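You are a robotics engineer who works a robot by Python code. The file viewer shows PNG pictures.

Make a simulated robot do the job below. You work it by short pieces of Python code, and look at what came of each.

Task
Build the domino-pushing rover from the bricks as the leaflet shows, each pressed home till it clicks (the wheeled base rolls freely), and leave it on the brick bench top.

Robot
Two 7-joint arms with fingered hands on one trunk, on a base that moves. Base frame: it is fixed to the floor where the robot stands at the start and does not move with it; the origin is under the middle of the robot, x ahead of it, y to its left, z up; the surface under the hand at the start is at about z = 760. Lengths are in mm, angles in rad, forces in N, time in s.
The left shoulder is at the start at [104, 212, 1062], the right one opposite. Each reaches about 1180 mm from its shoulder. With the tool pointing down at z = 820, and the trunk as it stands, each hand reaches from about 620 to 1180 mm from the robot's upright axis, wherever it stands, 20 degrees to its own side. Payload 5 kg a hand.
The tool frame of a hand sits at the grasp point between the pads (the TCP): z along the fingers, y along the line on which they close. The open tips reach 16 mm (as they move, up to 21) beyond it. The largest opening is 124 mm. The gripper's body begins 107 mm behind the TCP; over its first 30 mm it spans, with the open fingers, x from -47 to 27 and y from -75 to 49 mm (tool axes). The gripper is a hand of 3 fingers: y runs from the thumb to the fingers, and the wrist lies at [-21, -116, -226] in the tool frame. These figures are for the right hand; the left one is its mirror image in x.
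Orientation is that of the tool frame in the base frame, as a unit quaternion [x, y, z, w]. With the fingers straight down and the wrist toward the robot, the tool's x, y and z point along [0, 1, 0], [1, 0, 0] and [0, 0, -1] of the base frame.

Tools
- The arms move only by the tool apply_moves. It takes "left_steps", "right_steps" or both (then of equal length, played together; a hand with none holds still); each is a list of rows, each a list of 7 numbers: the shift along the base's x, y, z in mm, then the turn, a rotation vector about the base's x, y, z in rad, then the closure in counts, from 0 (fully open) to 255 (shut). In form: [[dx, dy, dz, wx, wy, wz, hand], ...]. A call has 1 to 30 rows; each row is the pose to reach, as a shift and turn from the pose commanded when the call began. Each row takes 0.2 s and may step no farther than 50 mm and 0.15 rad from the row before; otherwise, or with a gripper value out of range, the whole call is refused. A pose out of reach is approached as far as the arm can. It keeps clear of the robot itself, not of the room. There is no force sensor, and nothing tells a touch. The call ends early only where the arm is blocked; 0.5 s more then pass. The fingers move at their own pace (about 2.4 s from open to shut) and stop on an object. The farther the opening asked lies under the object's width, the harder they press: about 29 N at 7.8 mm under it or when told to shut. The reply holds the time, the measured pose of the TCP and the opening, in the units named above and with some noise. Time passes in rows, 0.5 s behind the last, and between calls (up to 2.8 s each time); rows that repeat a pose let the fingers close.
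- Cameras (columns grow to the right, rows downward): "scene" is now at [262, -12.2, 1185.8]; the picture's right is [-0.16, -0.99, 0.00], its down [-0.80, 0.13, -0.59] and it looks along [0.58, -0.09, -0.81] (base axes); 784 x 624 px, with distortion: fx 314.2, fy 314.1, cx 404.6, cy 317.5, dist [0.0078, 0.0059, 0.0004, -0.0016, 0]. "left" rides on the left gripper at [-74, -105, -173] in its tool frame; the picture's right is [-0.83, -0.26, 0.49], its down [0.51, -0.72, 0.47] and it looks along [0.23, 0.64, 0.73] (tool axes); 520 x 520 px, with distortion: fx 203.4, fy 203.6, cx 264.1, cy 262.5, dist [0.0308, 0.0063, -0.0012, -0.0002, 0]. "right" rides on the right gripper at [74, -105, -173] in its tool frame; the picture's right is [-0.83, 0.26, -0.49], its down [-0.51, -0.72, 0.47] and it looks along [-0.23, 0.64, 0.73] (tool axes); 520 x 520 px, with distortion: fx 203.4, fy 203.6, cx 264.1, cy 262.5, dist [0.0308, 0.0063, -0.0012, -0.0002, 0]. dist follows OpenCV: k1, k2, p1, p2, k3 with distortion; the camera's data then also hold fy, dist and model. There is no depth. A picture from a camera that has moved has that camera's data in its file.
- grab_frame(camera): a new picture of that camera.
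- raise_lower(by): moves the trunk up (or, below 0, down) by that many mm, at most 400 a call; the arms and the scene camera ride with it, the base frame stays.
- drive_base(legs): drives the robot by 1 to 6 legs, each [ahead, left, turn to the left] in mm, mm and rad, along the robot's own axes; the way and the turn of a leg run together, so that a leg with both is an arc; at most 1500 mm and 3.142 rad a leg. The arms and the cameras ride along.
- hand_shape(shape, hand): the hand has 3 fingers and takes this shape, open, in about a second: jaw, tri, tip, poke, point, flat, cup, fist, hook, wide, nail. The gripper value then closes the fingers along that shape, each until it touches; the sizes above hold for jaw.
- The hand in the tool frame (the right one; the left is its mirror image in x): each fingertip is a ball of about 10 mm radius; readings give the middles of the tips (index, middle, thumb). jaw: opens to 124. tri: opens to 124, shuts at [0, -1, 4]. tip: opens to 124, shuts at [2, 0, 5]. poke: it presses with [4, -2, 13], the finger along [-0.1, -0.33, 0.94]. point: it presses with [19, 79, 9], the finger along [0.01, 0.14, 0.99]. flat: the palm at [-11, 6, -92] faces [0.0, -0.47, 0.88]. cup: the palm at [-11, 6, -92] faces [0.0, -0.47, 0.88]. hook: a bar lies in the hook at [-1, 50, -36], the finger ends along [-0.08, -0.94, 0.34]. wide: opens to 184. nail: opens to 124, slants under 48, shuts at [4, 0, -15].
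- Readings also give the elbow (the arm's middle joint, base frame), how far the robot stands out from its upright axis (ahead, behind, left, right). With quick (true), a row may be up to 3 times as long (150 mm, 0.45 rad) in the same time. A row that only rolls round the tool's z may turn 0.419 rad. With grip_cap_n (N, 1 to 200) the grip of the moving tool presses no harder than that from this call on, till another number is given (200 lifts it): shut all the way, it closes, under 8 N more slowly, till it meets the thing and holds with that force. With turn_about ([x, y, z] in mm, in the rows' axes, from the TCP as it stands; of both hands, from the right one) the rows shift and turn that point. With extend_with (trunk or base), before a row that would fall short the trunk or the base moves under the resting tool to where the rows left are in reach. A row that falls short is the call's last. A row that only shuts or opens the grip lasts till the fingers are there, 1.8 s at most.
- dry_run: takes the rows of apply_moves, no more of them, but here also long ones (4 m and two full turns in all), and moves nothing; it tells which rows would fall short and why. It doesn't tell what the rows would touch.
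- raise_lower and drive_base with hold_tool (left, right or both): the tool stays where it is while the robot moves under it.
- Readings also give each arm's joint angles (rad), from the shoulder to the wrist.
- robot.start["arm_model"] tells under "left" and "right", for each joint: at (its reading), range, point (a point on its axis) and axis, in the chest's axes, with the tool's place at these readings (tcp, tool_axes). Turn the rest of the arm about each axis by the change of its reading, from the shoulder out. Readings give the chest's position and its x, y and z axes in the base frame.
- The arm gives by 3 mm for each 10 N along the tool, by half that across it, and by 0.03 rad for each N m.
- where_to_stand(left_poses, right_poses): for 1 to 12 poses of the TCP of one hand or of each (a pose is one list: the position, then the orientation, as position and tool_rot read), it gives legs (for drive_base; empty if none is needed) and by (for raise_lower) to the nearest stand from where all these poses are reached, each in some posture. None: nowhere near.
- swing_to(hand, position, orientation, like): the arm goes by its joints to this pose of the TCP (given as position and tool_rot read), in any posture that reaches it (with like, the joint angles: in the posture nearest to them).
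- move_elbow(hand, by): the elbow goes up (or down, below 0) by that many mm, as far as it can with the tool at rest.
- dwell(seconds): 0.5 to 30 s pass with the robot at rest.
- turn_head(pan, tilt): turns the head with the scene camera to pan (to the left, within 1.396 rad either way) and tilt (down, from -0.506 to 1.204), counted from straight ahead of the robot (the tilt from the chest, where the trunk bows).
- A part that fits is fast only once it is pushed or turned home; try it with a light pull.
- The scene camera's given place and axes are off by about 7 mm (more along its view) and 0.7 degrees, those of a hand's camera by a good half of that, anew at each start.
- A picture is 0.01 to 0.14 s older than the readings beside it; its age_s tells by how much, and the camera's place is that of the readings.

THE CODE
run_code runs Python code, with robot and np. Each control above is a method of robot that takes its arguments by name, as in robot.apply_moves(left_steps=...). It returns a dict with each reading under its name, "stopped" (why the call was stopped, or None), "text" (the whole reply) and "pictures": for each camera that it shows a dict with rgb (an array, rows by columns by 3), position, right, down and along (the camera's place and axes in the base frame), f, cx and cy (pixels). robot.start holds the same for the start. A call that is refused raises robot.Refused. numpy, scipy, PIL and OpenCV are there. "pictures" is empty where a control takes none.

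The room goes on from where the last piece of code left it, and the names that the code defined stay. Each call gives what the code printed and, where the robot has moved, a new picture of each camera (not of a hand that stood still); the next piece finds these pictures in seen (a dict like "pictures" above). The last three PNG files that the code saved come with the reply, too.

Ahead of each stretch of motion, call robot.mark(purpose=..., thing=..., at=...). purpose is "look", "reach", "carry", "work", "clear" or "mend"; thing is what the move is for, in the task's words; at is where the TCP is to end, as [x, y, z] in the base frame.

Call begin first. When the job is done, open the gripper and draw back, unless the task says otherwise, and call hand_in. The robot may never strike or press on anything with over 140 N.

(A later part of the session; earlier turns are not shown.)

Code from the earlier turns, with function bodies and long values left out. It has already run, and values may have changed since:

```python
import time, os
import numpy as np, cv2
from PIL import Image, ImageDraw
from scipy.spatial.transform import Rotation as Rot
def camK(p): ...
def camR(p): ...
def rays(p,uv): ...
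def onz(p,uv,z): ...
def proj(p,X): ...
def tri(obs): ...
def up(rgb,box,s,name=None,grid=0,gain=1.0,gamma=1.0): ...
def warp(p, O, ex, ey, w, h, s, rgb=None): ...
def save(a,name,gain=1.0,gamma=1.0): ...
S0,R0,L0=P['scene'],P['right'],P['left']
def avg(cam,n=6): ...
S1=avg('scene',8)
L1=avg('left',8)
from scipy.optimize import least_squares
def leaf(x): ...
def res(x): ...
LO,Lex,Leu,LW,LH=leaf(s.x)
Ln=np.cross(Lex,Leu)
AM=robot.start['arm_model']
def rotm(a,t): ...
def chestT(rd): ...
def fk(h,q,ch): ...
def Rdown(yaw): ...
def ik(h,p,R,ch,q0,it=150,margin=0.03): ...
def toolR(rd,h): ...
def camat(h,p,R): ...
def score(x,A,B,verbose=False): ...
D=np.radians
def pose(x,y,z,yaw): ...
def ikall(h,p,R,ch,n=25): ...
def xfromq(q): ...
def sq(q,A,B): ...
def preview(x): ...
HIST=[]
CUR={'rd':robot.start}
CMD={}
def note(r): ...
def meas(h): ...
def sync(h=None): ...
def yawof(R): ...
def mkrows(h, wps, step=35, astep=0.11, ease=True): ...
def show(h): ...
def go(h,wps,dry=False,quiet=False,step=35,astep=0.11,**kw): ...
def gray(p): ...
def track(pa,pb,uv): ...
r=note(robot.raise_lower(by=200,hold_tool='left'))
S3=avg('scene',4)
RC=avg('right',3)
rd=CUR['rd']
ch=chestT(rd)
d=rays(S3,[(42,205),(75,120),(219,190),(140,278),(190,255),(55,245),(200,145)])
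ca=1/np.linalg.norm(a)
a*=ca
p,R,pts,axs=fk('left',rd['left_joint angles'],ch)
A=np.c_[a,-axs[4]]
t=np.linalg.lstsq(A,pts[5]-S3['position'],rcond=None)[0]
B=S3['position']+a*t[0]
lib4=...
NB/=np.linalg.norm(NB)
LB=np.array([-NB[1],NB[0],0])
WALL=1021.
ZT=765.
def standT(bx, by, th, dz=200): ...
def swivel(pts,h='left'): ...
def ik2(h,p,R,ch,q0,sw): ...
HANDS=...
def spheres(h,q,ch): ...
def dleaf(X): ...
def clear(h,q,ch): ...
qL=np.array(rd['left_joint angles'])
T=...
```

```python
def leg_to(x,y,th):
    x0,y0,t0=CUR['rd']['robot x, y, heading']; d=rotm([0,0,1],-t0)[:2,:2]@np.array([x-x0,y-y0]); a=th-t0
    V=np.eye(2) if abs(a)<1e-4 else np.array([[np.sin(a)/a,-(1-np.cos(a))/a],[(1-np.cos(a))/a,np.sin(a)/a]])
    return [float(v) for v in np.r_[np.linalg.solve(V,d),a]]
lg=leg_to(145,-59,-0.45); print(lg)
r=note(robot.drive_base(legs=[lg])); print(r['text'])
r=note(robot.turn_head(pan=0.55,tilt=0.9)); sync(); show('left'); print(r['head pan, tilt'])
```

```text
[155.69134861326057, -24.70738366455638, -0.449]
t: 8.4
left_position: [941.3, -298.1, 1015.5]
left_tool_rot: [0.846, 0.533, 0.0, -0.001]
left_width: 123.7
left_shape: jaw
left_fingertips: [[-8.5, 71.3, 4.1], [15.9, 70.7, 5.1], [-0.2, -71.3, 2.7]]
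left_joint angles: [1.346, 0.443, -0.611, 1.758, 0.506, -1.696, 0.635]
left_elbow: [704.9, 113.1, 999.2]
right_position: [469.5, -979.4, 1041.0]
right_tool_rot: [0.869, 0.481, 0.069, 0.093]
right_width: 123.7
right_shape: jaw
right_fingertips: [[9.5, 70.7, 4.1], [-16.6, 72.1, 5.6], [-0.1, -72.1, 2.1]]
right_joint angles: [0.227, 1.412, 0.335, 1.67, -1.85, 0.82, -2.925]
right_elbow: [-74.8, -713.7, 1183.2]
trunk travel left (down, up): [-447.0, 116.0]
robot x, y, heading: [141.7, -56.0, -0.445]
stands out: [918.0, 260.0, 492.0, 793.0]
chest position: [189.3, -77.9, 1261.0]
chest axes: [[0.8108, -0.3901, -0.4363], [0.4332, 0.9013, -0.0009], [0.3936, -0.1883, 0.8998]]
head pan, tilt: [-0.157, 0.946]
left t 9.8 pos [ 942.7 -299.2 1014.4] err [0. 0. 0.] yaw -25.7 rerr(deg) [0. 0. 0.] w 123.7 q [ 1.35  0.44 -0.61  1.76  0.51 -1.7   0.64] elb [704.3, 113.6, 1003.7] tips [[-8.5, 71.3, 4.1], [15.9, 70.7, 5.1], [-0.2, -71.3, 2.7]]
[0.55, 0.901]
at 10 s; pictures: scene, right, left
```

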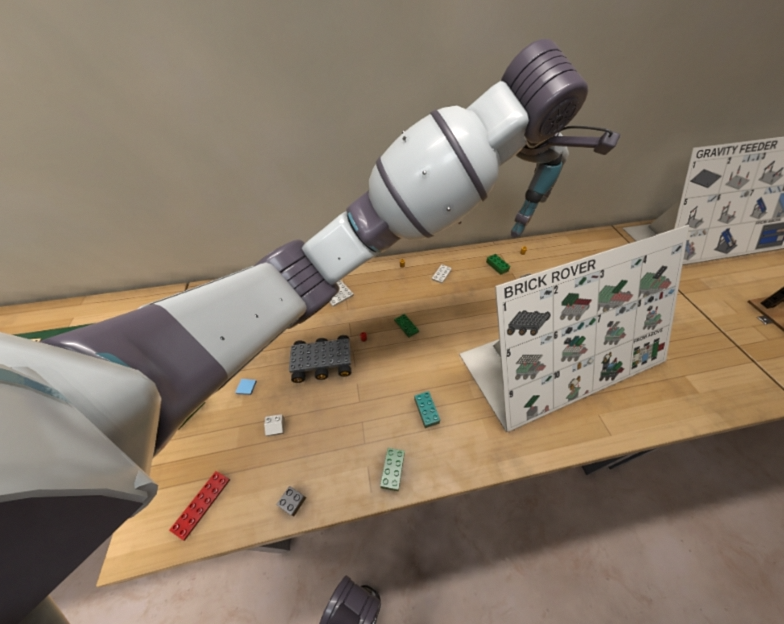

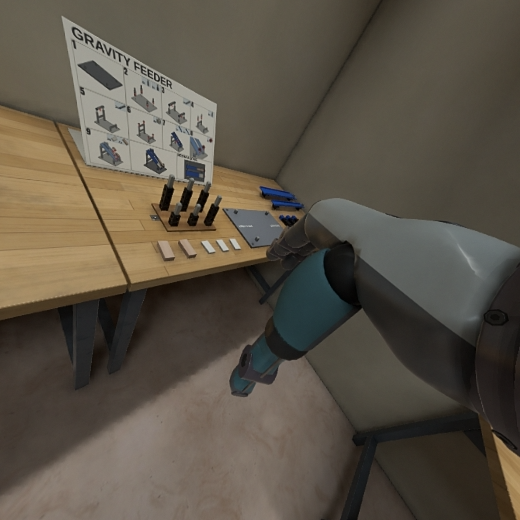

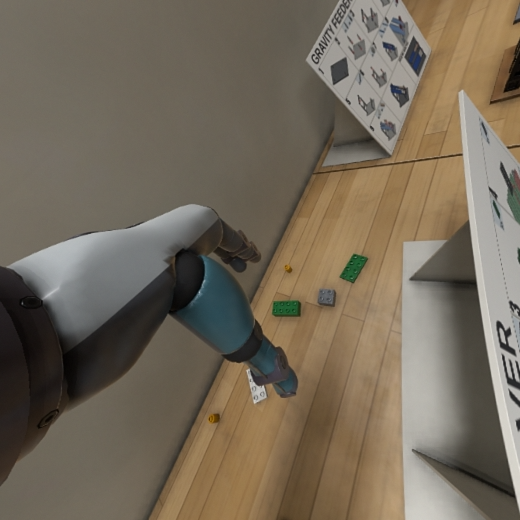

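```python
lib5=r'''
import scipy.sparse as sps
PITCH=16.; HB=19.2; HP=6.4; SR=4.8; SH=3.4; GAP=0.1
def mk(nx,ny,h,kind='box'):
    # x: along the rover, y: across it; origin at the middle of the underside
    st=[((i-(nx-1)/2)*PITCH,(j-(ny-1)/2)*PITCH) for i in range(nx) for j in range(ny)]
    if kind=='tile': st=[]
    if kind=='slope': st=[s for s in st if s[0]<0]
    return dict(nx=nx,ny=ny,h=h,kind=kind,st=st)
BT=9.6; WR=13.5; WZ=-8.5; WY0=33.; WY1=46.; WX=49.5
MODEL=dict(base=mk(8,4,BT,'base'),green24a=mk(2,4,HB),green24b=mk(2,4,HB),red26=mk(6,2,HP),greenpl=mk(2,4,HP),greenpl2=mk(2,4,HP),blackpl=mk(2,4,HP),w44a=mk(4,4,HP),w44b=mk(4,4,HP),dg22=mk(2,2,HB),black22=mk(2,2,HB),grey22=mk(2,2,HB),teal=mk(2,4,HB),gslope=mk(2,4,HB,'slope'),w24=mk(2,4,HP),blue=mk(2,2,HP,'tile'),redcyl=mk(1,1,HB,'round'),y1=mk(1,1,HB,'round'),y2=mk(1,1,HB,'round'),wslope=mk(2,2,HB,'slope'))
LIP=3.4
def cyl(c,r,z0,z1,n,base,sect=4):
    F=[];a=np.arange(n+1)*2*np.pi/n;x=c[0]+r*np.cos(a);y=c[1]+r*np.sin(a)
    for k in range(n):
        m=(a[k]+a[k+1])/2
        F.append((np.array([[x[k],y[k],z0],[x[k+1],y[k+1],z0],[x[k+1],y[k+1],z1],[x[k],y[k],z1]]),np.array([np.cos(m),np.sin(m),0]),base+1+k*sect//n))
    F.append((np.c_[x[:-1],y[:-1],np.full(n,z1)],np.array([0,0,1.]),base)); return F
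def solids(m):
    if 'S' in m: return m['S']
    a=m['nx']*8-GAP;b=m['ny']*8-GAP;h=m['h'];S=[]
    def prism(pr,b,lab):
        F=[(np.array([[x,-b,z] for x,z in pr]),np.array([0,-1.,0]),lab[0]),(np.array([[x,b,z] for x,z in pr]),np.array([0,1.,0]),lab[1])]
        for k in range(len(pr)):
            (x0,z0),(x1,z1)=pr[k],pr[(k+1)%len(pr)];n=np.array([z1-z0,0,x0-x1]);n/=np.linalg.norm(n)
            F.append((np.array([[x0,-b,z0],[x1,-b,z1],[x1,b,z1],[x0,b,z0]]),n,lab[2+k]))
        return F
    if m['kind']=='round': body=cyl((0,0),7.9,0,h,24,0,6)
    elif m['kind']=='slope': body=prism([(-a,0),(a,0),(a,LIP),(0,h),(-a,h)],b,[1,2,3,3,5,0,4])
    else: body=prism([(-a,0),(a,0),(a,h),(-a,h)],b,[1,2,3,3,0,4])
    if m['kind']=='base':
        for x in(-WX,0,WX):
            for s in(-1,1):
                F=cyl((0,0),WR,WY0,WY1,20,14,1)
                F+= [(F[-1][0]*np.array([.58,.58,1]),F[-1][1],16),(F[-1][0]*np.array([1,1,WY0/WY1]),-F[-1][1],14)]
                M=np.array([[1,0,0],[0,0,s],[0,1,0.]]); S.append(('w',np.array([x,s*40,WZ]),[(v@M.T+np.array([x,0,WZ]),M@n,l) for v,n,l in F]))
        S.append(('u',np.array([0,0,-5.]),[(v*np.array([.95,.9,1])+np.array([0,0,-h]),n,17) for v,n,l in body]))
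    S.append(('b',np.array([0,0,h/2]),body))
    for c in m['st']: S.append(('s',np.array([c[0],c[1],h]),cyl(c,SR,h,h+SH,12,7,6)))
    out=[]
    for t,c,F in S:
        V=np.concatenate([f[0] for f in F]); o=np.cumsum([0]+[len(f[0]) for f in F])
        out.append((t,c,V,o,np.array([f[1] for f in F]),[f[2] for f in F]))
    m['S']=out; m['V']=np.concatenate([s[2] for s in out]); return out
NL=18
def T4(x,y,z,yaw,rx=0,ry=0):
    T=np.eye(4);T[:3,:3]=Rot.from_rotvec([rx,ry,0]).as_matrix()@rotm([0,0,1],yaw);T[:3,3]=x,y,z;return T
def xf(T,X): return np.asarray(X)@T[:3,:3].T+T[:3,3]
def order(objs,o):
    n=len(objs)
    if n<2: return list(range(n))
    Ti=np.linalg.inv(objs[0][1]); oc=xf(Ti,o); bx=[]
    for nm,T in objs:
        m=MODEL[nm];a=m['nx']*8;b=m['ny']*8
        X=xf(Ti@T,[[s*a,t*b,z] for s in(-1,1) for t in(-1,1) for z in(0,m['h'])]); bx.append((X.min(0),X.max(0)))
    pre=[set() for _ in objs]
    for i in range(n):
        for j in range(i+1,n):
            v=[]
            for k in range(3):
                if bx[i][1][k]<=bx[j][0][k]+2.5: v.append(oc[k]>bx[i][1][k])
                elif bx[j][1][k]<=bx[i][0][k]+2.5: v.append(oc[k]<bx[j][1][k])
            if not v: pre[j].add(i)
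            elif all(v): pre[j].add(i)
            elif not any(v): pre[i].add(j)
    out=[]
    while len(out)<n:
        c=[i for i in range(n) if i not in out]; i=min(c,key=lambda i:(len(pre[i]-set(out)),bx[i][0][2])); out.append(i)
    return out
def render(p,objs,roi,SS,od=None):
    x0,y0,x1,y1=roi; L=np.zeros(((y1-y0)*SS,(x1-x0)*SS),np.uint16); o=np.array(p['position'],float)
    for k in (od or order(objs,o)):
        nm,T=objs[k]; m=MODEL[nm]; S=solids(m); ol=T[:3,:3].T@(o-T[:3,3])
        uv=np.round(np.clip(((proj(p,xf(T,m['V']))-[x0,y0]+.5)*SS-.5)*16,-1e6,1e6)).astype(np.int32)
        off=np.cumsum([0]+[len(s[2]) for s in S])
        def key(i):
            t,c=S[i][:2]; d=-np.linalg.norm(c-ol)
            return ({'u':1,'b':2,'s':4}[t] if t!='w' else (3 if ol[1]*np.sign(c[1])>32 else 0),d)
        for i in sorted(range(len(S)),key=key):
            t,c,V,oo,N,lab=S[i]; vis=((ol-V[oo[:-1]])*N).sum(1)>0
            for f in np.nonzero(vis)[0]: cv2.fillConvexPoly(L,uv[off[i]+oo[f]:off[i]+oo[f+1]],int(1+k*NL+lab[f]),8,4)
    return L
def roi_of(p,objs,pad=7):
    U=np.concatenate([proj(p,xf(T,(solids(MODEL[nm]),MODEL[nm]['V'])[1])) for nm,T in objs]); H,W=p['rgb'].shape[:2]
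    return int(max(0,U[:,0].min()-pad)),int(max(0,U[:,1].min()-pad)),int(min(W,U[:,0].max()+pad+1)),int(min(H,U[:,1].max()+pad+1))
def capmask(p,caps,shape,pad=1.5):
    M=np.zeros(shape,np.uint8); R=camR(p); o=np.array(p['position'],float)
    for a,b in caps:
        a=np.array(a,float);b=np.array(b,float); n=int(np.linalg.norm(a[:3]-b[:3])/4)+2
        for t in np.linspace(0,1,n):
            s=a+(b-a)*t; d=s[:3]-o; L=np.linalg.norm(d); d/=L
            if d@R[2]<.25 or L<s[3]*1.3: continue
            e1=np.cross(d,R[1]);e1/=np.linalg.norm(e1);e2=np.cross(d,e1);an=np.arange(12)*np.pi/6; r=(s[3]+pad)/np.sqrt(1-(s[3]/L)**2)
            X=s[:3]+r*(np.outer(np.cos(an),e1)+np.outer(np.sin(an),e2))
            if ((X-o)@R[2]).min()<10: continue
            cv2.fillConvexPoly(M,np.round(np.clip(proj(p,X),-3000,3000)).astype(np.int32),1)
    return M
class View:
    def __init__(s,p,objs,focus=None,mask=None,sig=0.75,SS=5,pad=7,w=1.):
        s.p=p;s.SS=SS;s.sig=sig;s.w=w; s.roi=roi_of(p,[objs[i] for i in focus] if focus is not None else objs,pad); x0,y0,x1,y1=s.roi
        s.I0=np.asarray(p['rgb'],np.float32)[y0:y1,x0:x1]; s.H,s.W=s.I0.shape[:2]
        s.ok=np.ones((s.H,s.W),bool) if mask is None else mask[y0:y1,x0:x1]==0
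        s.od=order(objs,np.array(p['position'],float)); s.focus=focus
        Y,X=np.mgrid[:s.H*SS,:s.W*SS]; s.pix=((Y//SS)*s.W+X//SS).ravel(); s.wt=None
    def cov(s,objs,lut=None):
        L=render(s.p,objs,s.roi,s.SS,s.od)
        if lut is None:
            u=np.unique(np.r_[0,np.unique(L)]); lut=np.zeros(1+len(objs)*NL,int); lut[u]=np.arange(len(u)); s.u=u; s.lut=lut
        K=len(s.u); C=np.bincount(s.pix*K+lut[L.ravel()],minlength=s.H*s.W*K).reshape(s.H,s.W,K).astype(np.float32)/s.SS**2
        sg=np.hypot(s.sig,s.extra); return cv2.GaussianBlur(C,(0,0),sg).reshape(s.H,s.W,K)
    def setup(s,objs,extra):
        s.extra=extra; s.I=cv2.GaussianBlur(s.I0,(0,0),extra) if extra>0 else s.I0
        C=s.cov(objs); K=C.shape[2]; own=(s.u-1)//NL
        fo=np.isin(own,s.focus)&(s.u>0) if s.focus is not None else s.u>0
        ok=cv2.erode(s.ok.astype(np.uint8),np.ones((1+2*int(extra),)*2,np.uint8))>0
        sel=(cv2.dilate((C[...,fo].sum(2)>.3).astype(np.uint8),cv2.getStructuringElement(cv2.MORPH_ELLIPSE,(7+2*int(extra*1.5),)*2))>0)&ok
        s.sel=sel; y,x=np.nonzero(sel); s.C=C[sel]; cols=[];vals=[];reg=[]
        for k in range(K):
            c=s.C[:,k]; ar=c.sum()
            if ar<1e-3: continue
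            l=(s.u[k]-1)%NL
            if k==0 or (l==0 and ar>500):
                g=11. if k==0 else 18.
                for gy in np.arange(0,s.H+g,g):
                    wy=np.clip(1-np.abs(y-gy)/g,0,1)
                    for gx in np.arange(0,s.W+g,g):
                        b=wy*np.clip(1-np.abs(x-gx)/g,0,1)
                        if (b*c).sum()>.5: cols.append(k);vals.append(b);reg.append(.3)
                cols.append(k);vals.append(np.ones(len(x)));reg.append(1e-3)
            else:
                cols.append(k);vals.append(np.ones(len(x)));reg.append(1e-3)
                if ar>25:
                    cols+=[k,k];vals+=[(x-x@c/ar)/30,(y-y@c/ar)/30];reg+=[.3,.3]
        s.cols=np.array(cols); s.B=np.array(vals,np.float32).T; s.A=s.C[:,s.cols]*s.B; s.y=s.I[sel]; s.reg=np.array(reg)
        w=np.ones(len(x),np.float32)
        for it in range(3):
            Aw=s.A*w[:,None]; s.N=(Aw.T@s.A).astype(float)+np.diag(s.reg); s.coef=np.linalg.solve(s.N,Aw.T@s.y).astype(np.float32)
            s.r=s.y-s.A@s.coef; e=np.linalg.norm(s.r,axis=1); sc=max(3.5*np.median(e),12)
            if it<2: w=(1/(1+(e/sc)**2)).astype(np.float32)
        s.wt=w; s.Aw=Aw; s.cost=np.mean(np.log1p((e/20)**2)); s.rms=np.sqrt((w*e*e).sum()/w.sum())
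    def diff(s,oa,ob):
        dC=(s.cov(oa,s.lut)-s.cov(ob,s.lut))[s.sel]; return (dC[:,s.cols]*s.B)@s.coef
def fit(views,fn,x0,steps,prior=None,sched=(2,1,1,0,0,0),verbose=False):
    # fn(x,k) -> objects for view k
    x=np.array(x0,float); xp=x.copy(); n=len(x); steps=np.array(steps,float)
    Pw=np.zeros(n) if prior is None else 1/np.array(prior,float)**2
    for extra in sched:
        Hs=np.diag(Pw+1e-4/steps**2); g=Pw*(xp-x)
        for k,v in enumerate(views):
            o0=fn(x,k); v.setup(o0,extra); J=[]
            for i in range(n):
                d=np.zeros(n); d[i]=steps[i]*(1+extra*.5); oa=fn(x+d,k)
                if all(np.allclose(a[1],b[1]) for a,b in zip(oa,o0)): J.append(np.zeros_like(v.y)); continue
                J.append(v.diff(oa,fn(x-d,k))/(2*d[i]))
            J=np.array(J); J=J-np.einsum('pk,nkc->npc',v.A,np.linalg.solve(v.N,np.einsum('pk,npc->nkc',v.Aw,J,optimize=True)).astype(np.float32),optimize=True)
            sc=v.w/(v.rms**2/3*12)
            Hs=Hs+sc*np.einsum('npc,mpc->nm',J*v.wt[None,:,None],J,optimize=True); g=g+sc*np.einsum('npc,pc->n',J,v.r*v.wt[:,None],optimize=True)
        dx=np.linalg.solve(Hs,g); m=np.abs(dx/steps).max()
        if m>8: dx*=8/m
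        x+=dx
        if verbose: print(extra,x,[round(float(v.rms),1) for v in views])
    for k,v in enumerate(views): v.setup(fn(x,k),0)
    return x,np.sqrt(np.diag(np.linalg.inv(Hs)))
def overlay(v,objs,size=480,gain=1.25,lines=True):
    x0,y0,x1,y1=v.roi; S=max(2,int(size/max(x1-x0,y1-y0))); L=render(v.p,objs,v.roi,S,v.od).astype(int)
    im=np.clip(cv2.resize(v.I0,None,fx=S,fy=S,interpolation=cv2.INTER_CUBIC)*gain,0,255)
    l=(L-1)%NL; L2=np.where((L>0)&(l>7)&(l<14),L-l+8,L)
    e=np.zeros(L.shape,bool); e[:-1]|=L2[:-1]!=L2[1:]; e[:,:-1]|=L2[:,:-1]!=L2[:,1:]
    ok=cv2.resize(v.ok.astype(np.uint8),None,fx=S,fy=S,interpolation=cv2.INTER_NEAREST)>0
    if lines:
        im[e&ok]=im[e&ok]*.35+np.array([255,0,255])*.65; eb=ok^(cv2.erode(ok.astype(np.uint8),np.ones((3,3),np.uint8))>0); im[eb]=(0,255,255)
    return im
def sheet(ims,name,cols=3):
    h=max(i.shape[0] for i in ims);w=max(i.shape[1] for i in ims); rows=(len(ims)+cols-1)//cols; cols=min(cols,len(ims))
    A=np.zeros((rows*h,cols*w,3))
    for k,i in enumerate(ims): A[k//cols*h:k//cols*h+i.shape[0],k%cols*w:k%cols*w+i.shape[1]]=i
    save(A,name)
'''
open('lib5.py','w').write(lib5); exec(lib5)
S4=avg('scene',3); L4=avg('left',4)
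print('hidden',onz(L4,[(354,268),(327,297),(286,308),(288,268),(214,418)],778))
# yaw = heading of the part's x (rover-length) axis
INIT=dict(red26=(396,254,-20),dg22=(420,99,-25),green24a=(487,-74,87),teal=(608,-130,110),wslope=(547,177,195),blue=(619,267,0),gslope=(552,366,-115),black22=(748,376,10),blackpl=(847,350,145),w44a=(913,263,35),w44b=(916,138,45),redcyl=(778,37,0),greenpl=(823,-65,123),y1=(1050,-28,0),w24=(1021,-148,65),green24b=(1083,-316,130),y2=(1150,-400,0),grey22=(1018,-392,35))
t=time.time(); ims=[]; FS={}
for nm,(x,y,yw) in INIT.items():
    fn=lambda v,k:[(nm,T4(v[0],v[1],ZT,D(v[2])))]
    vw=View(S1,fn((x,y,yw),0),sig=.8,pad=9); v,sd=fit([vw],fn,(x,y,yw),(.6,.6,1.5),prior=(50,50,40),sched=(2,2,1,1,0,0)); FS[nm]=v
    print(nm,v,sd,round(float(vw.rms),1)); ims.append(overlay(vw,fn(v,0),260))
print(time.time()-t); sheet(ims,'a.png',6)
```

```text
hidden [[ 989.04 -460.74  778.  ]
 [ 995.78 -378.56  778.  ]
 [1054.67 -305.4   778.  ]
 [1120.75 -383.84  778.  ]
 [1027.7   -41.11  778.  ]]
<string>:121: RuntimeWarning: overflow encountered in scalar subtract
red26 [399.01 253.57 -19.42] [0.1  0.06 0.1 ] 11.8
dg22 [416.8   97.2  -23.14] [0.07 0.07 0.25] 11.6
green24a [484.23 -71.23  86.24] [0.1  0.09 0.19] 9.3
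teal [ 604.39 -126.95  113.97] [0.14 0.1  0.22] 10.8
wslope [543.   175.47 194.62] [0.06 0.08 0.28] 9.3
blue [619.25 268.6    0.78] [0.08 0.07 0.3 ] 5.8
gslope [ 552.65  362.84 -114.57] [0.14 0.14 0.36] 10.3
black22 [743.18 372.41  10.63] [0.1  0.08 0.34] 8.4
blackpl [847.07 351.35 146.33] [0.1  0.1  0.22] 8.1
w44a [913.8  261.87  35.31] [0.22 0.19 0.3 ] 16.0
w44b [917.55 138.56  44.41] [0.33 0.31 0.5 ] 20.5
redcyl [773.41  37.24 -13.64] [0.27 0.19 5.21] 9.5
greenpl [822.97 -63.31 129.5 ] [0.13 0.12 0.28] 9.8
y1 [1046.52  -25.93    3.72] [0.94 0.47 7.08] 14.2
w24 [1019.76 -146.73   66.39] [0.32 0.22 0.42] 12.8
green24b [1071.43 -310.68  127.82] [0.22 0.17 0.47] 8.7
y2 [1141.07 -393.32   27.59] [0.73 0.53 6.29] 6.8
grey22 [1008.   -387.68   28.83] [0.33 0.25 0.98] 10.5
3.238422155380249
at 10 s; pictures: a.png
```

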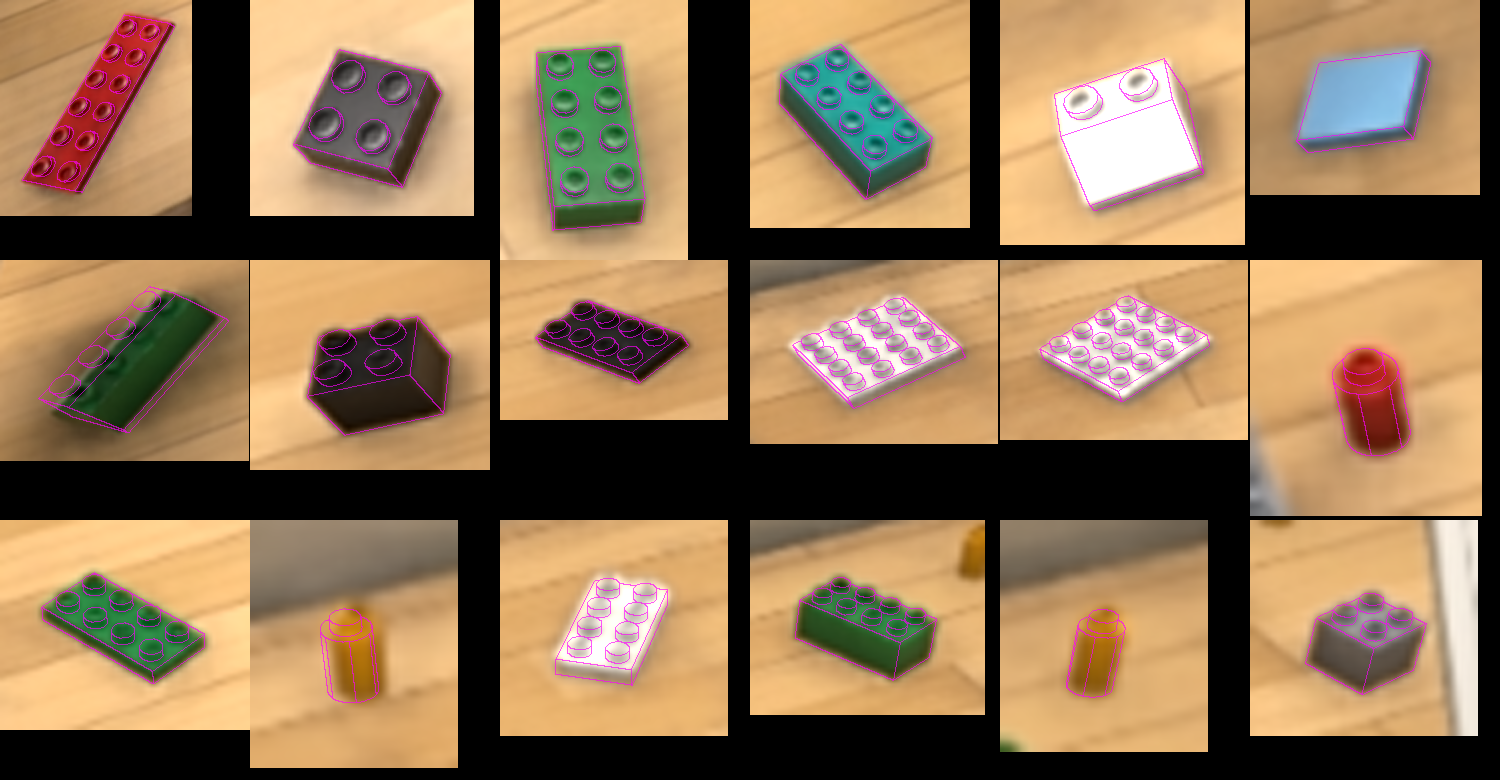

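```python
lib5=lib5.replace("u=np.unique(np.r_[0,np.unique(L)]);","u=np.unique(np.r_[0,np.unique(L).astype(int)]).astype(int);"); open('lib5.py','w').write(lib5); exec(lib5)
lib6=r'''
MOUNT={'scene':np.zeros(6),'left':np.zeros(6),'right':np.zeros(6)}
def cal(p,cam,m=None):
    m=MOUNT[cam] if m is None else m; q=dict(p); R=camR(p)
    q['position']=np.array(p['position'],float)+R.T@m[:3]; q['right'],q['down'],q['along']=Rot.from_rotvec(m[3:]/1000).as_matrix()@R; return q
def zof(nm): return ZT+(BZ if nm=='base' else 0)
def locate(p,nm,init,mask=None,sig=.75,wide=0,z=None):
    z=zof(nm) if z is None else z
    fn=lambda v,k:[(nm,T4(v[0],v[1],z,D(v[2])))]
    mm=np.linalg.norm(np.array(p['position'])-[init[0],init[1],z])/p['f']; x=np.array(init,float)
    if wide:
        best=None
        vw=View(p,fn(x,0),mask=mask,sig=sig,pad=int(7+wide/mm),SS=3)
        for dx in(-wide,0,wide):
            for dy in(-wide,0,wide):
                v,sd=fit([vw],fn,x+[dx,dy,0],(.4*mm,.4*mm,1.5),prior=(50,50,30),sched=(2,1,1,0))
                c=vw.cost
                # the model must cover something that is not bench
                if best is None or c<best[0]: best=(c,v)
        x=best[1]
    vw=View(p,fn(x,0),mask=mask,sig=sig,pad=9); v,sd=fit([vw],fn,x,(.3*mm,.3*mm,1.),prior=(50,50,30),sched=(2,1,1,0,0,0))
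    return v,sd,vw,fn(v,0)
def blob(p,nm,init,rad=14):
    # shift the model onto the non-bench blob near it
    T=T4(init[0],init[1],zof(nm),D(init[2])); roi=roi_of(p,[(nm,T)],rad); x0,y0,x1,y1=roi
    I=np.asarray(p['rgb'],np.float32)[y0:y1,x0:x1]; bg=np.median(np.r_[I[0],I[-1],I[:,0],I[:,-1]],0)
    ch=I/(I.sum(2,keepdims=True)+30)-bg/(bg.sum()+30); F=np.minimum(np.linalg.norm(ch,axis=2)/.08,1)-.5
    M=cv2.resize((render(p,[(nm,T)],roi,2)>0).astype(np.float32),(x1-x0,y1-y0),interpolation=cv2.INTER_AREA)
    k=rad-2; r=cv2.matchTemplate(F.astype(np.float32),M[k:-k,k:-k],cv2.TM_CCORR); j,i=np.unravel_index(r.argmax(),r.shape)
    c=T[:3,3]+[0,0,MODEL[nm]['h']/2]; X=onz(p,proj(p,c)+[i-k,j-k],c[2])[0]; return np.array([X[0],X[1],init[2]])
'''
BZ=22.; open('lib6.py','w').write(lib6); exec(lib6)
PART={k:np.array(v) for k,v in FS.items()}; PART['gslope']=np.array([548,360,-115.]); PART['greenpl2']=np.array([995,-465,10.]); PART['base']=np.array([700,116,-75.5])
VIS=[('scene',S1,[k for k in PART if k!='greenpl2']),('scene',S3,[k for k in PART if k not in('greenpl2','grey22')]),('scene',S4,['red26','dg22','green24a','teal','wslope','blue','redcyl','greenpl','y1','w24','green24b','y2','base']),
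('left',L1,['base','redcyl','greenpl','w44b','black22','y1','w24','green24b','y2']),('left',L4,['green24b','grey22','y2','y1','greenpl2'])]
OBS=[];ims=[]
for cam,p,names in VIS:
    for nm in names:
        i0=blob(p,nm,PART[nm],10 if nm!='greenpl2' else 14)
        v,sd,vw,ob=locate(p,nm,i0); c=np.r_[v[:2],zof(nm)+MODEL[nm]['h']*.75]
        OBS.append((cam,p,nm,proj(p,c)[0],v)); ims.append(overlay(vw,ob,150)[:150,:150])
sheet(ims,'a.png',10)
for nm in PART: print(nm,[np.round(o[4],1).tolist() for o in OBS if o[2]==nm])
```

```text
red26 [[399.0, 253.6, -19.4], [400.0, 252.1, -19.4], [394.7, 250.7, -19.3]]
dg22 [[416.8, 97.3, -23.2], [417.3, 97.2, -23.2], [412.5, 95.9, -22.5]]
green24a [[484.2, -71.2, 86.2], [484.3, -69.4, 86.5], [479.1, -70.9, 86.4]]
teal [[604.3, -127.0, 114.0], [602.9, -124.6, 113.3], [597.6, -125.8, 113.9]]
wslope [[543.0, 175.4, 194.5], [541.7, 174.3, 194.3], [535.9, 172.5, 194.7]]
blue [[619.3, 268.6, 0.7], [617.5, 266.6, 0.9], [611.9, 265.4, 1.7]]
gslope [[552.0, 361.9, -114.3], [551.8, 361.7, -109.5]]
black22 [[743.3, 372.5, 10.6], [739.5, 368.3, 9.9], [740.0, 348.6, 10.3]]
blackpl [[847.0, 351.4, 146.3], [842.0, 348.0, 145.9]]
w44a [[914.0, 262.0, 35.3], [909.3, 260.3, 36.0]]
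w44b [[916.0, 137.9, 44.9], [908.3, 136.4, 44.8], [903.8, 129.3, 44.8]]
redcyl [[773.5, 37.2, -5.3], [770.0, 37.4, -1.1], [763.0, 36.0, -15.3], [771.7, 33.7, -14.1]]
greenpl [[822.9, -63.3, 129.4], [819.0, -61.4, 129.4], [812.4, -62.4, 129.5], [819.8, -61.3, 129.4]]
y1 [[1045.6, -27.4, -6.2], [1040.4, -26.6, -8.0], [1032.6, -29.7, -0.4], [1029.7, -28.7, -3.6], [1029.6, -38.3, -12.0]]
w24 [[1020.0, -146.8, 66.4], [1014.4, -145.0, 66.6], [1007.5, -145.0, 66.5], [1006.8, -140.0, 66.9]]
green24b [[1071.3, -310.7, 127.7], [1064.7, -306.2, 126.5], [1057.4, -306.6, 127.0], [1056.5, -295.9, 127.2], [1056.5, -304.4, 127.4]]
y2 [[1141.7, -392.9, 40.9], [1135.1, -388.7, 33.5], [1126.7, -388.2, 34.3], [1123.1, -375.4, 20.9], [1123.6, -383.2, 28.8]]
grey22 [[1008.2, -387.8, 29.0], [998.5, -378.0, 31.3]]
greenpl2 [[994.7, -463.1, 7.4]]
base [[700.9, 120.2, -75.4], [698.9, 120.1, -75.5], [692.8, 119.2, -75.5], [703.0, 113.6, -75.2]]
at 10 s; pictures: a.png
```

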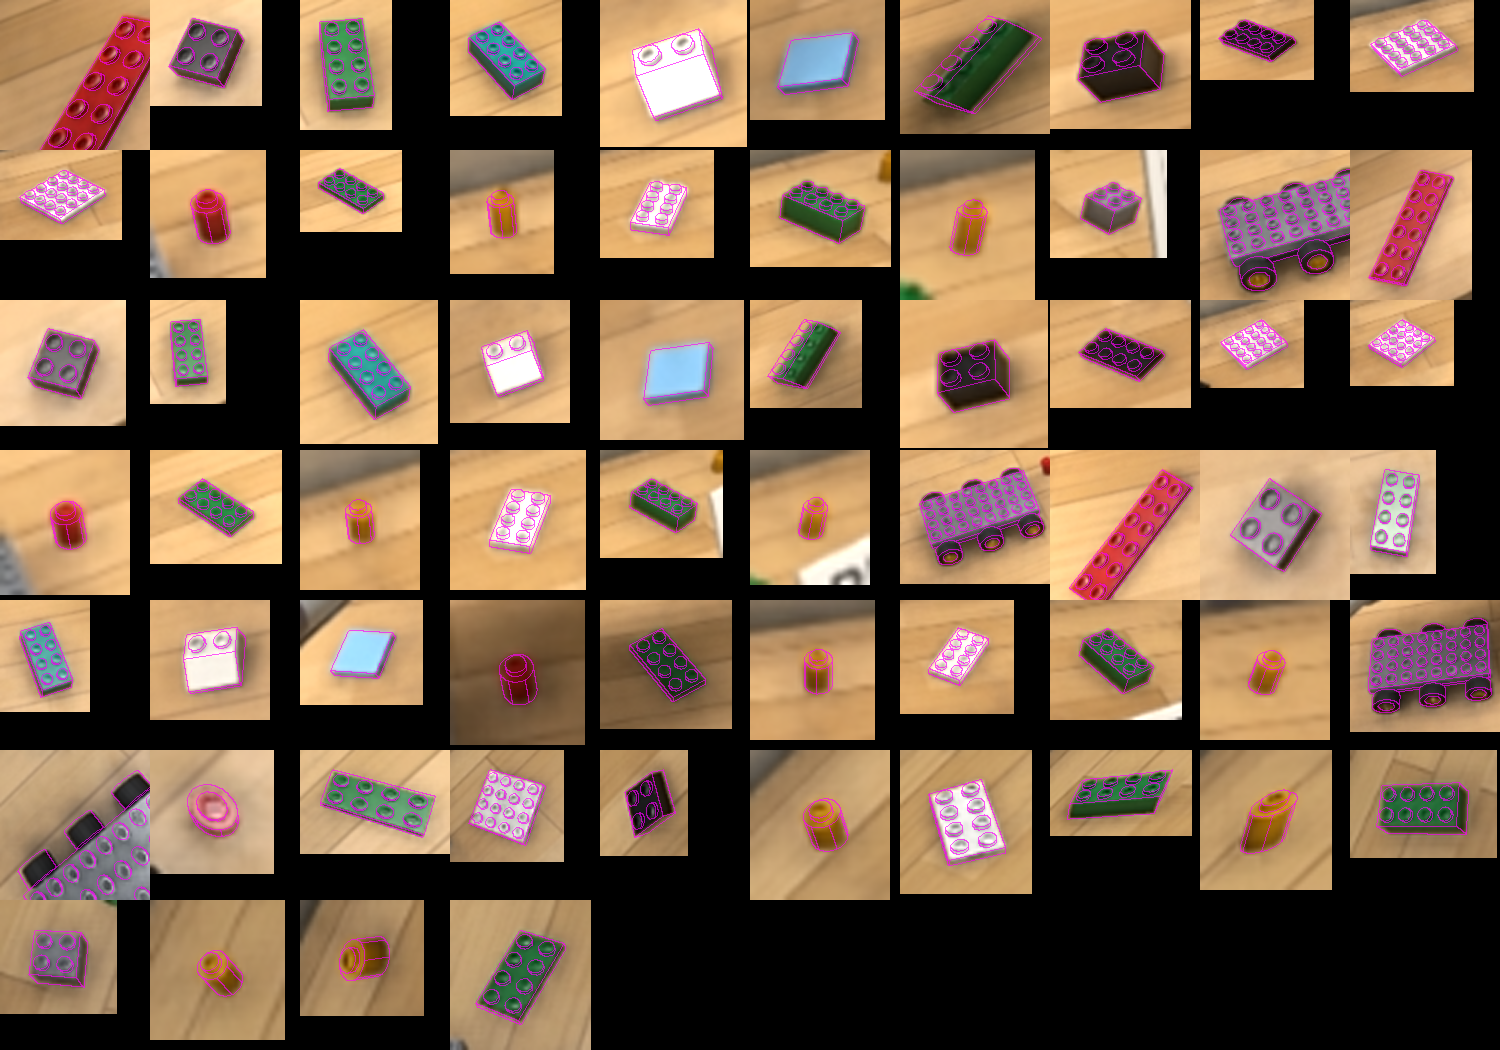

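```python
lib7=r'''
def BA(OBS,cams=('scene','left'),show=True):
    global ZT,BZ
    names=sorted({o[2] for o in OBS}); nc=len(cams)
    x0=np.r_[np.concatenate([MOUNT[c] for c in cams]),ZT,BZ,np.concatenate([PART[n][:2] for n in names])]
    def res(x,raw=False):
        r=[]
        for o in OBS:
            cam,p,nm,uv=o[:4]; k=cams.index(cam); i=6*nc+2+2*names.index(nm)
            z=x[6*nc]+(x[6*nc+1] if nm=='base' else 0)+MODEL[nm]['h']*.75
            r.append(proj(cal(p,cam,x[6*k:6*k+6]),[x[i],x[i+1],z])[0]-uv)
        if raw: return np.array(r)
        pr=[x[6*k:6*k+6]/(np.array([5,5,8,8,8,8.])*(1 if c=='scene' else .6)) for k,c in enumerate(cams)]
        return np.r_[np.ravel(r)/.2,np.concatenate(pr)]
    s=least_squares(res,x0,loss='soft_l1',f_scale=2.); x=s.x; sd=np.sqrt(np.diag(np.linalg.inv(s.jac.T@s.jac)))
    for k,c in enumerate(cams): MOUNT[c]=x[6*k:6*k+6]; print(c,MOUNT[c],'+-',sd[6*k:6*k+6])
    ZT,BZ=x[6*nc:6*nc+2]; print('ZT,BZ',ZT,BZ,sd[6*nc:6*nc+2]); r=res(x,True); print('rms',np.sqrt((r**2).mean()))
    for k,n in enumerate(names):
        PART[n][:2]=x[6*nc+2+2*k:][:2]
        if show: print(n,PART[n],[np.round(r[i],1).tolist() for i,o in enumerate(OBS) if o[2]==n])
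'''
open('lib7.py','w').write(lib7); exec(lib7)
for nm in PART: PART[nm][2]=np.median([o[4][2] for o in OBS if o[2]==nm])
BA([o for o in OBS if o[2]!='gslope'])
```

```text
scene [-0.04 -1.01 23.16  3.68 -5.27  2.92] +- [1.05 2.2  3.01 0.61 0.88 0.88]
left [ 3.68 -0.17 -4.62  0.63  0.56 -4.37] +- [1.68 1.96 3.06 2.3  2.76 0.96]
ZT,BZ 758.4574910428017 21.404086369380416 [3.8  0.51]
rms 0.1354842447344013
base [698.53 111.66 -75.45] [[-0.3, -0.1], [-0.1, 0.2], [0.1, 0.1], [0.3, -0.2]]
black22 [737.05 352.65  10.25] [[0.2, 0.1], [-0.1, 0.1], [-0.2, -0.0]]
blackpl [837.03 332.67 146.08] [[-0.0, -0.0], [0.0, 0.0]]
blue [619.28 254.23   0.85] [[-0.1, -0.0], [0.0, -0.0], [0.1, 0.0]]
dg22 [424.41  89.39 -23.16] [[-0.0, -0.0], [-0.1, -0.0], [0.1, 0.0]]
green24a [489.85 -73.88  86.41] [[0.0, -0.0], [0.1, 0.1], [-0.0, -0.0]]
green24b [1056.52 -305.37  127.16] [[-0.1, -0.0], [-0.0, -0.0], [-0.1, 0.0], [0.1, -0.0], [-0.1, -0.0]]
greenpl [816.77 -66.29 129.43] [[-0.1, -0.1], [0.0, -0.1], [0.1, -0.2], [0.0, 0.2]]
greenpl2 [ 992.56 -466.86    7.43] [[-0.0, -0.0]]
grey22 [ 996.71 -380.44   30.18] [[-0.1, -0.0], [0.1, -0.0]]
red26 [407.14 240.56 -19.42] [[-0.1, -0.0], [0.0, 0.1], [0.1, 0.0]]
redcyl [768.19  30.51  -9.71] [[0.2, -0.0], [-0.0, 0.0], [-0.0, -0.3], [-0.0, 0.2]]
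teal [ 606.02 -127.93  113.94] [[-0.0, 0.0], [0.0, 0.0], [0.0, -0.0]]
w24 [1006.83 -147.13   66.58] [[0.0, -0.1], [-0.2, 0.0], [-0.0, 0.1], [0.1, -0.1]]
w44a [902.11 246.99  35.67] [[-0.1, -0.1], [0.1, 0.1]]
w44b [903.33 127.32  44.85] [[0.1, 0.3], [-0.2, -0.2], [0.0, -0.1]]
wslope [545.61 164.35 194.52] [[0.1, 0.2], [-0.0, 0.0], [-0.1, -0.2]]
y1 [1030.3   -33.02   -6.24] [[0.5, -0.3], [0.3, 0.1], [-0.5, 0.1], [-0.2, 0.3], [-0.1, -0.1]]
y2 [1124.32 -385.88   33.52] [[0.3, 0.0], [-0.0, 0.2], [0.0, 0.1], [-0.2, -0.1], [0.0, 0.0]]
at 10 s; pictures: none, as the robot has not moved
```

```python
def tipsW(rd,h='left'):
    R=toolR(rd,h); return np.array(rd[h+'_position'])+np.array(rd[h+'_fingertips'])@R.T
def drawballs(p,C,box,s,r=10,gain=1.4):
    im=up(p['rgb'],box,s,gain=gain); d=ImageDraw.Draw(im); o=np.array(p['position']); R=camR(p)
    for c in C:
        v=(c-o)/np.linalg.norm(c-o); e1=np.cross(v,R[1]);e1/=np.linalg.norm(e1);e2=np.cross(v,e1);an=np.arange(33)*np.pi/16
        uv=(proj(p,c+r*(np.outer(np.cos(an),e1)+np.outer(np.sin(an),e2)))-[box[0],box[1]]+.5)*s
        d.line([tuple(u) for u in uv],fill=(255,0,255))
    return np.array(im).astype(float)
rd=CUR['rd']; C=tipsW(rd)
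u=proj(cal(S4,'scene'),C).mean(0).astype(int)
sheet([drawballs(cal(L4,'left'),C,(215,220,285,290),7),drawballs(cal(L4,'left'),C,(240,340,310,410),7),drawballs(cal(S4,'scene'),C,(u[0]-35,u[1]-45,u[0]+35,u[1]+25),7),
 drawballs(cal(S1,'scene'),tipsW(robot.start),(200,40,270,110),7),drawballs(cal(S3,'scene'),tipsW(HIST[2]),(250,155,320,225),7)],'a.png')
for r,p in((robot.start,L1),(rd,L4)):
    R=toolR(r,'left'); print(R.T@(p['position']-np.array(r['left_position'])),np.round(camR(p)@R*1000).ravel())
```

```text
[ -75.  -104.7 -175.5] [-830. -261.  493.  507. -721.  472.  232.  642.  731.]
[ -74.67 -103.53 -173.3 ] [-831. -260.  491.  505. -723.  472.  232.  640.  732.]
at 10 s; pictures: a.png
```

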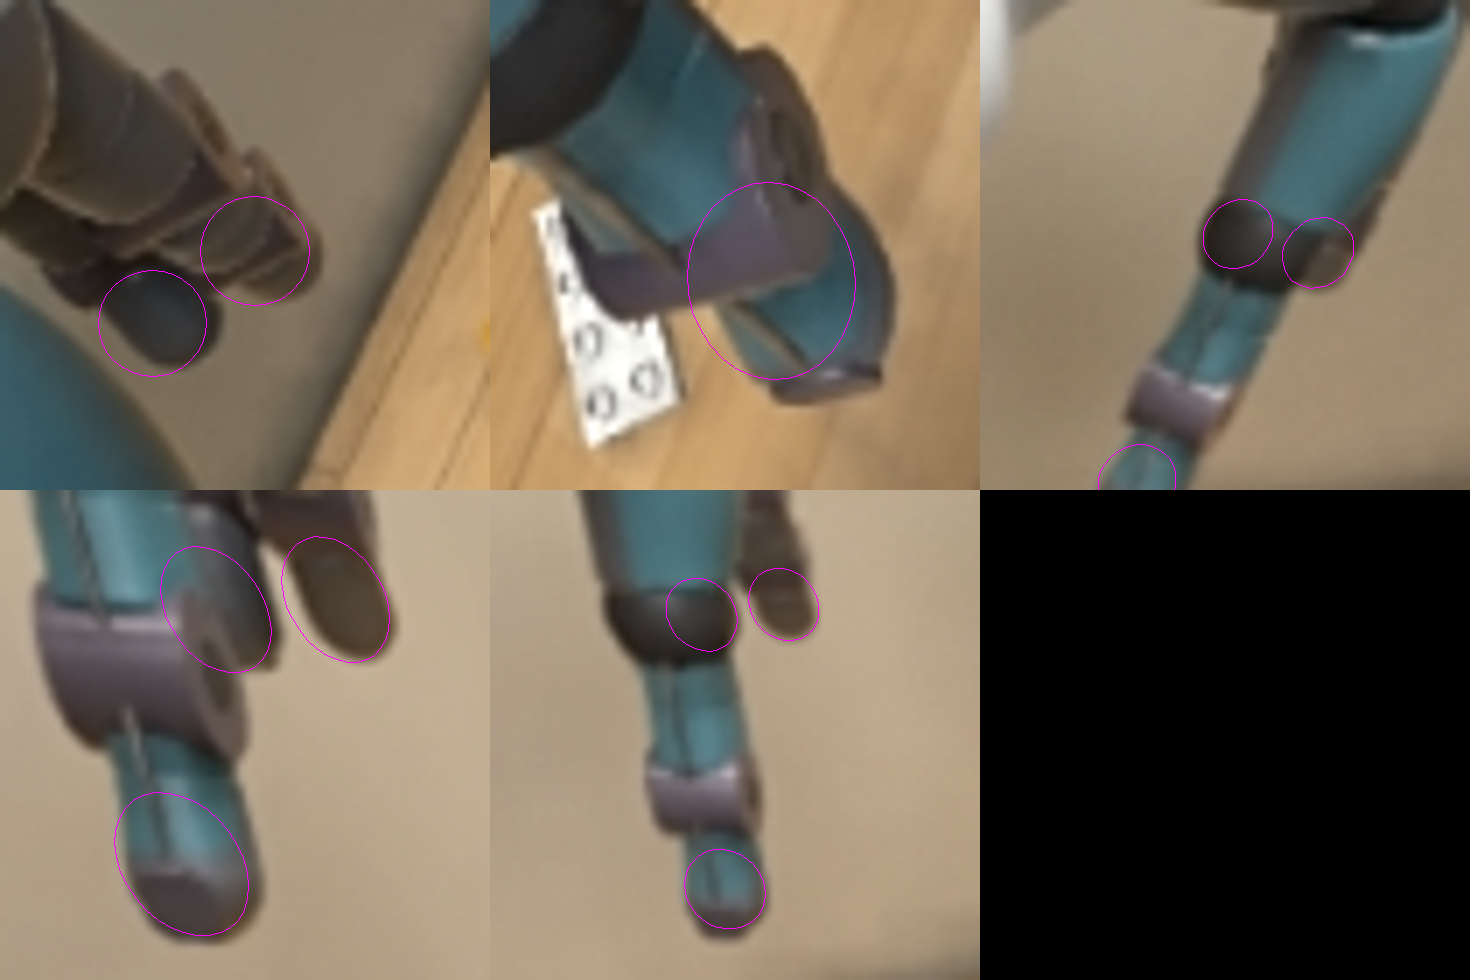

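```python
cS1,cS3,cS4,cL4=cal(S1,'scene'),cal(S3,'scene'),cal(S4,'scene'),cal(L4,'left')
F=onz(cS3,[(176,531),(697,271),(159,275),(540,162)],ZT); print(F,F@NB,F@LB)
print(onz(cL4,[(149,519),(311,176),(230,345)],ZT)@NB)
def res(x):
    O,ex,eu,W,H=leaf(x)
    C=[O+eu*H,O+eu*H+ex*W,O,O+ex*W]
    return np.concatenate([(proj(cS1,C)-np.array([(509,79.5),(682,21),(534.5,292.5),(662,205)])).ravel(),(proj(cS4,C)-np.array([(497,277),(687,227),(508,430),(667,367)])).ravel(),(proj(cL4,[C[1]])-np.array([(462,92)])).ravel()])
s=least_squares(res,[584,-290,760,-1.08,.5,420,300]); print(s.x,s.fun)
LO,Lex,Leu,LW,LH=leaf(s.x); Ln=np.cross(Lex,Leu); print(LO+Leu*LH,LO+Leu*LH+Lex*LW)
WALL=float((F@NB)[2:].mean())
lib8=r'''
MT=np.array([-74.4,-104.4,-173.6]); MR=camR(dict(right=[-.8305,-.2605,.492],down=[.506,-.722,.472],along=[.232,.641,.7315]))
def toolfrom(p):
    R=camR(p).T@MR; return np.array(p['position'],float)-R@MT,R
def toolT(p):
    t,R=toolfrom(p); T=np.eye(4);T[:3,:3]=R;T[:3,3]=t;return T
def cnt(w): return float(np.clip(255*(1-w/123.7),0,255))
def simpath(wps,h='left',sw=None,n=6):
    rd=CUR['rd'];ch=chestT(rd);q=np.array(rd[h+'_joint angles']);p,R=CMD[h]; s0=swivel(fk(h,q,ch)[2],h) if sw is None else sw
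    for w in wps:
        p1=p if w[0] is None else np.array(w[0],float);R1=R if w[1] is None else w[1];rv=Rot.from_matrix(R1@R.T).as_rotvec();cl=[];oks=[]
        for t in np.arange(1,n+1)/n:
            q,ok=ik2(h,p+(p1-p)*t,Rot.from_rotvec(rv*t).as_matrix()@R,ch,q,s0);cl.append(clear(h,q,ch));oks.append(ok)
        print('  sim',p1,all(oks),q,'sw %.0f'%swivel(fk(h,q,ch)[2],h),'leaf/wall/bench',np.round(np.min(cl,0)));p,R=p1,R1
def gripxy(nm,yaw,ox=4.,oy=0.):
    R=Rdown(D(yaw)); return PART[nm][:2]-(R@np.array([ox,oy,0]))[:2],R
'''
open('lib8.py','w').write(lib8); exec(lib8)
xy,Rg=gripxy('green24b',-52.8)
wps=[(np.r_[xy,835],Rg,cnt(58))]
simpath(wps+[(np.r_[xy,777],Rg,None)]); r=go('left',wps,dry=True)
```

```text
[[ 297.04  339.1   758.46]
 [ 688.36 -890.4   758.46]
 [ 889.89  527.79  758.46]
 [1285.11 -699.91  758.46]] [ 385.83  386.21 1007.97 1012.63] [  233.15 -1057.12   233.34 -1056.39]
[1020.69 1024.1  1025.19]
[ 584.93 -290.37  758.96   -1.11    0.55  407.7   306.5 ] [-0.99 -2.01 -1.2   1.56  0.03 -0.96  1.91  2.42  0.4   3.17  0.13 -0.86
  0.3  -0.49 -1.32 -1.2  -0.11 -0.92]
[ 728.04 -219.37 1020.53] [ 909.22 -584.6  1020.53]
  sim [1053.33 -307.78  835.  ] True [ 1.3   0.41 -0.61  1.25  0.78 -1.17 -0.09] sw 42 leaf/wall/bench [ 87.  49. 150.]
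  sim [1053.33 -307.78  777.  ] True [ 1.26  0.39 -0.62  1.18  0.77 -1.08 -0.12] sw 42 leaf/wall/bench [106.  49. 131.]
7 every row is in reach
left fingertips at the last pose, as now bent (base frame): [[1089.0, -369.0, 831.0], [1109.0, -354.0, 830.0], [1009.0, -250.0, 833.0]]
at 10 s; pictures: scene
```

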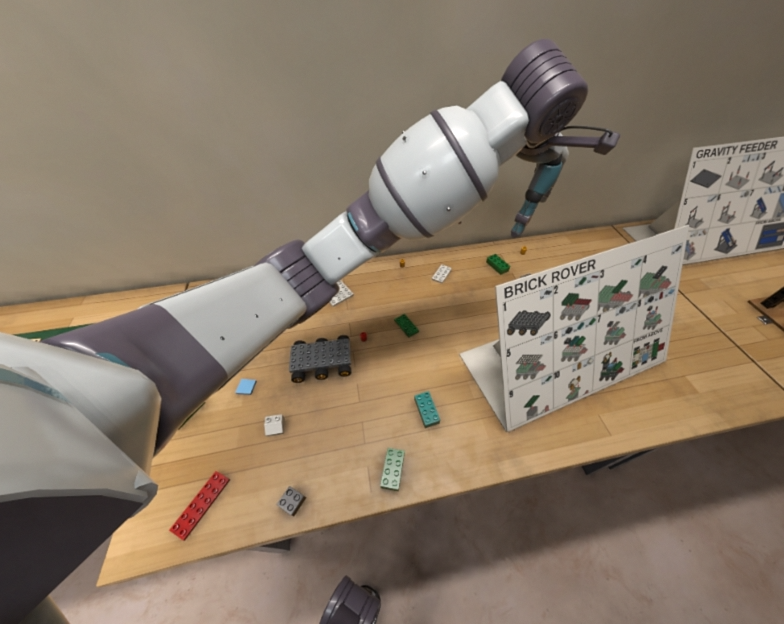

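```python
robot.mark(purpose='reach',thing='green 2x4 brick',at=[float(xy[0]),float(xy[1]),777.])
r=go('left',wps,step=30); L5=avg('left',4); S5=avg('scene',2)
t,R=toolfrom(L5); print(t,yawof(R),np.degrees(Rot.from_matrix(R@Rg.T).as_rotvec()), clear('left',r['left_joint angles'],chestT(r)))
up(L5['rgb'],(170,200,370,400),5,'a.png',grid=20,gain=1.3)
```

```text
left t 12.0 pos [1051.2 -308.6  835.9] err [-2.13 -0.82  0.9 ] yaw -52.8 rerr(deg) [-0.04  0.11 -0.  ] w 58.2 q [ 1.31  0.42 -0.63  1.24  0.8  -1.16 -0.07] elb [691.9, 106.6, 983.3] tips [[-7.7, 37.1, 5.6], [14.3, 40.7, 5.0], [-0.2, -37.9, 3.2]]
[1054.16 -310.01  835.46] -52.780453039240406 [0.11 0.08 0.02] (np.float64(107.5070506743966), np.float64(50.1644550190116), np.float64(156.21170193798696))
at 12 s; pictures: scene, left, a.png
```

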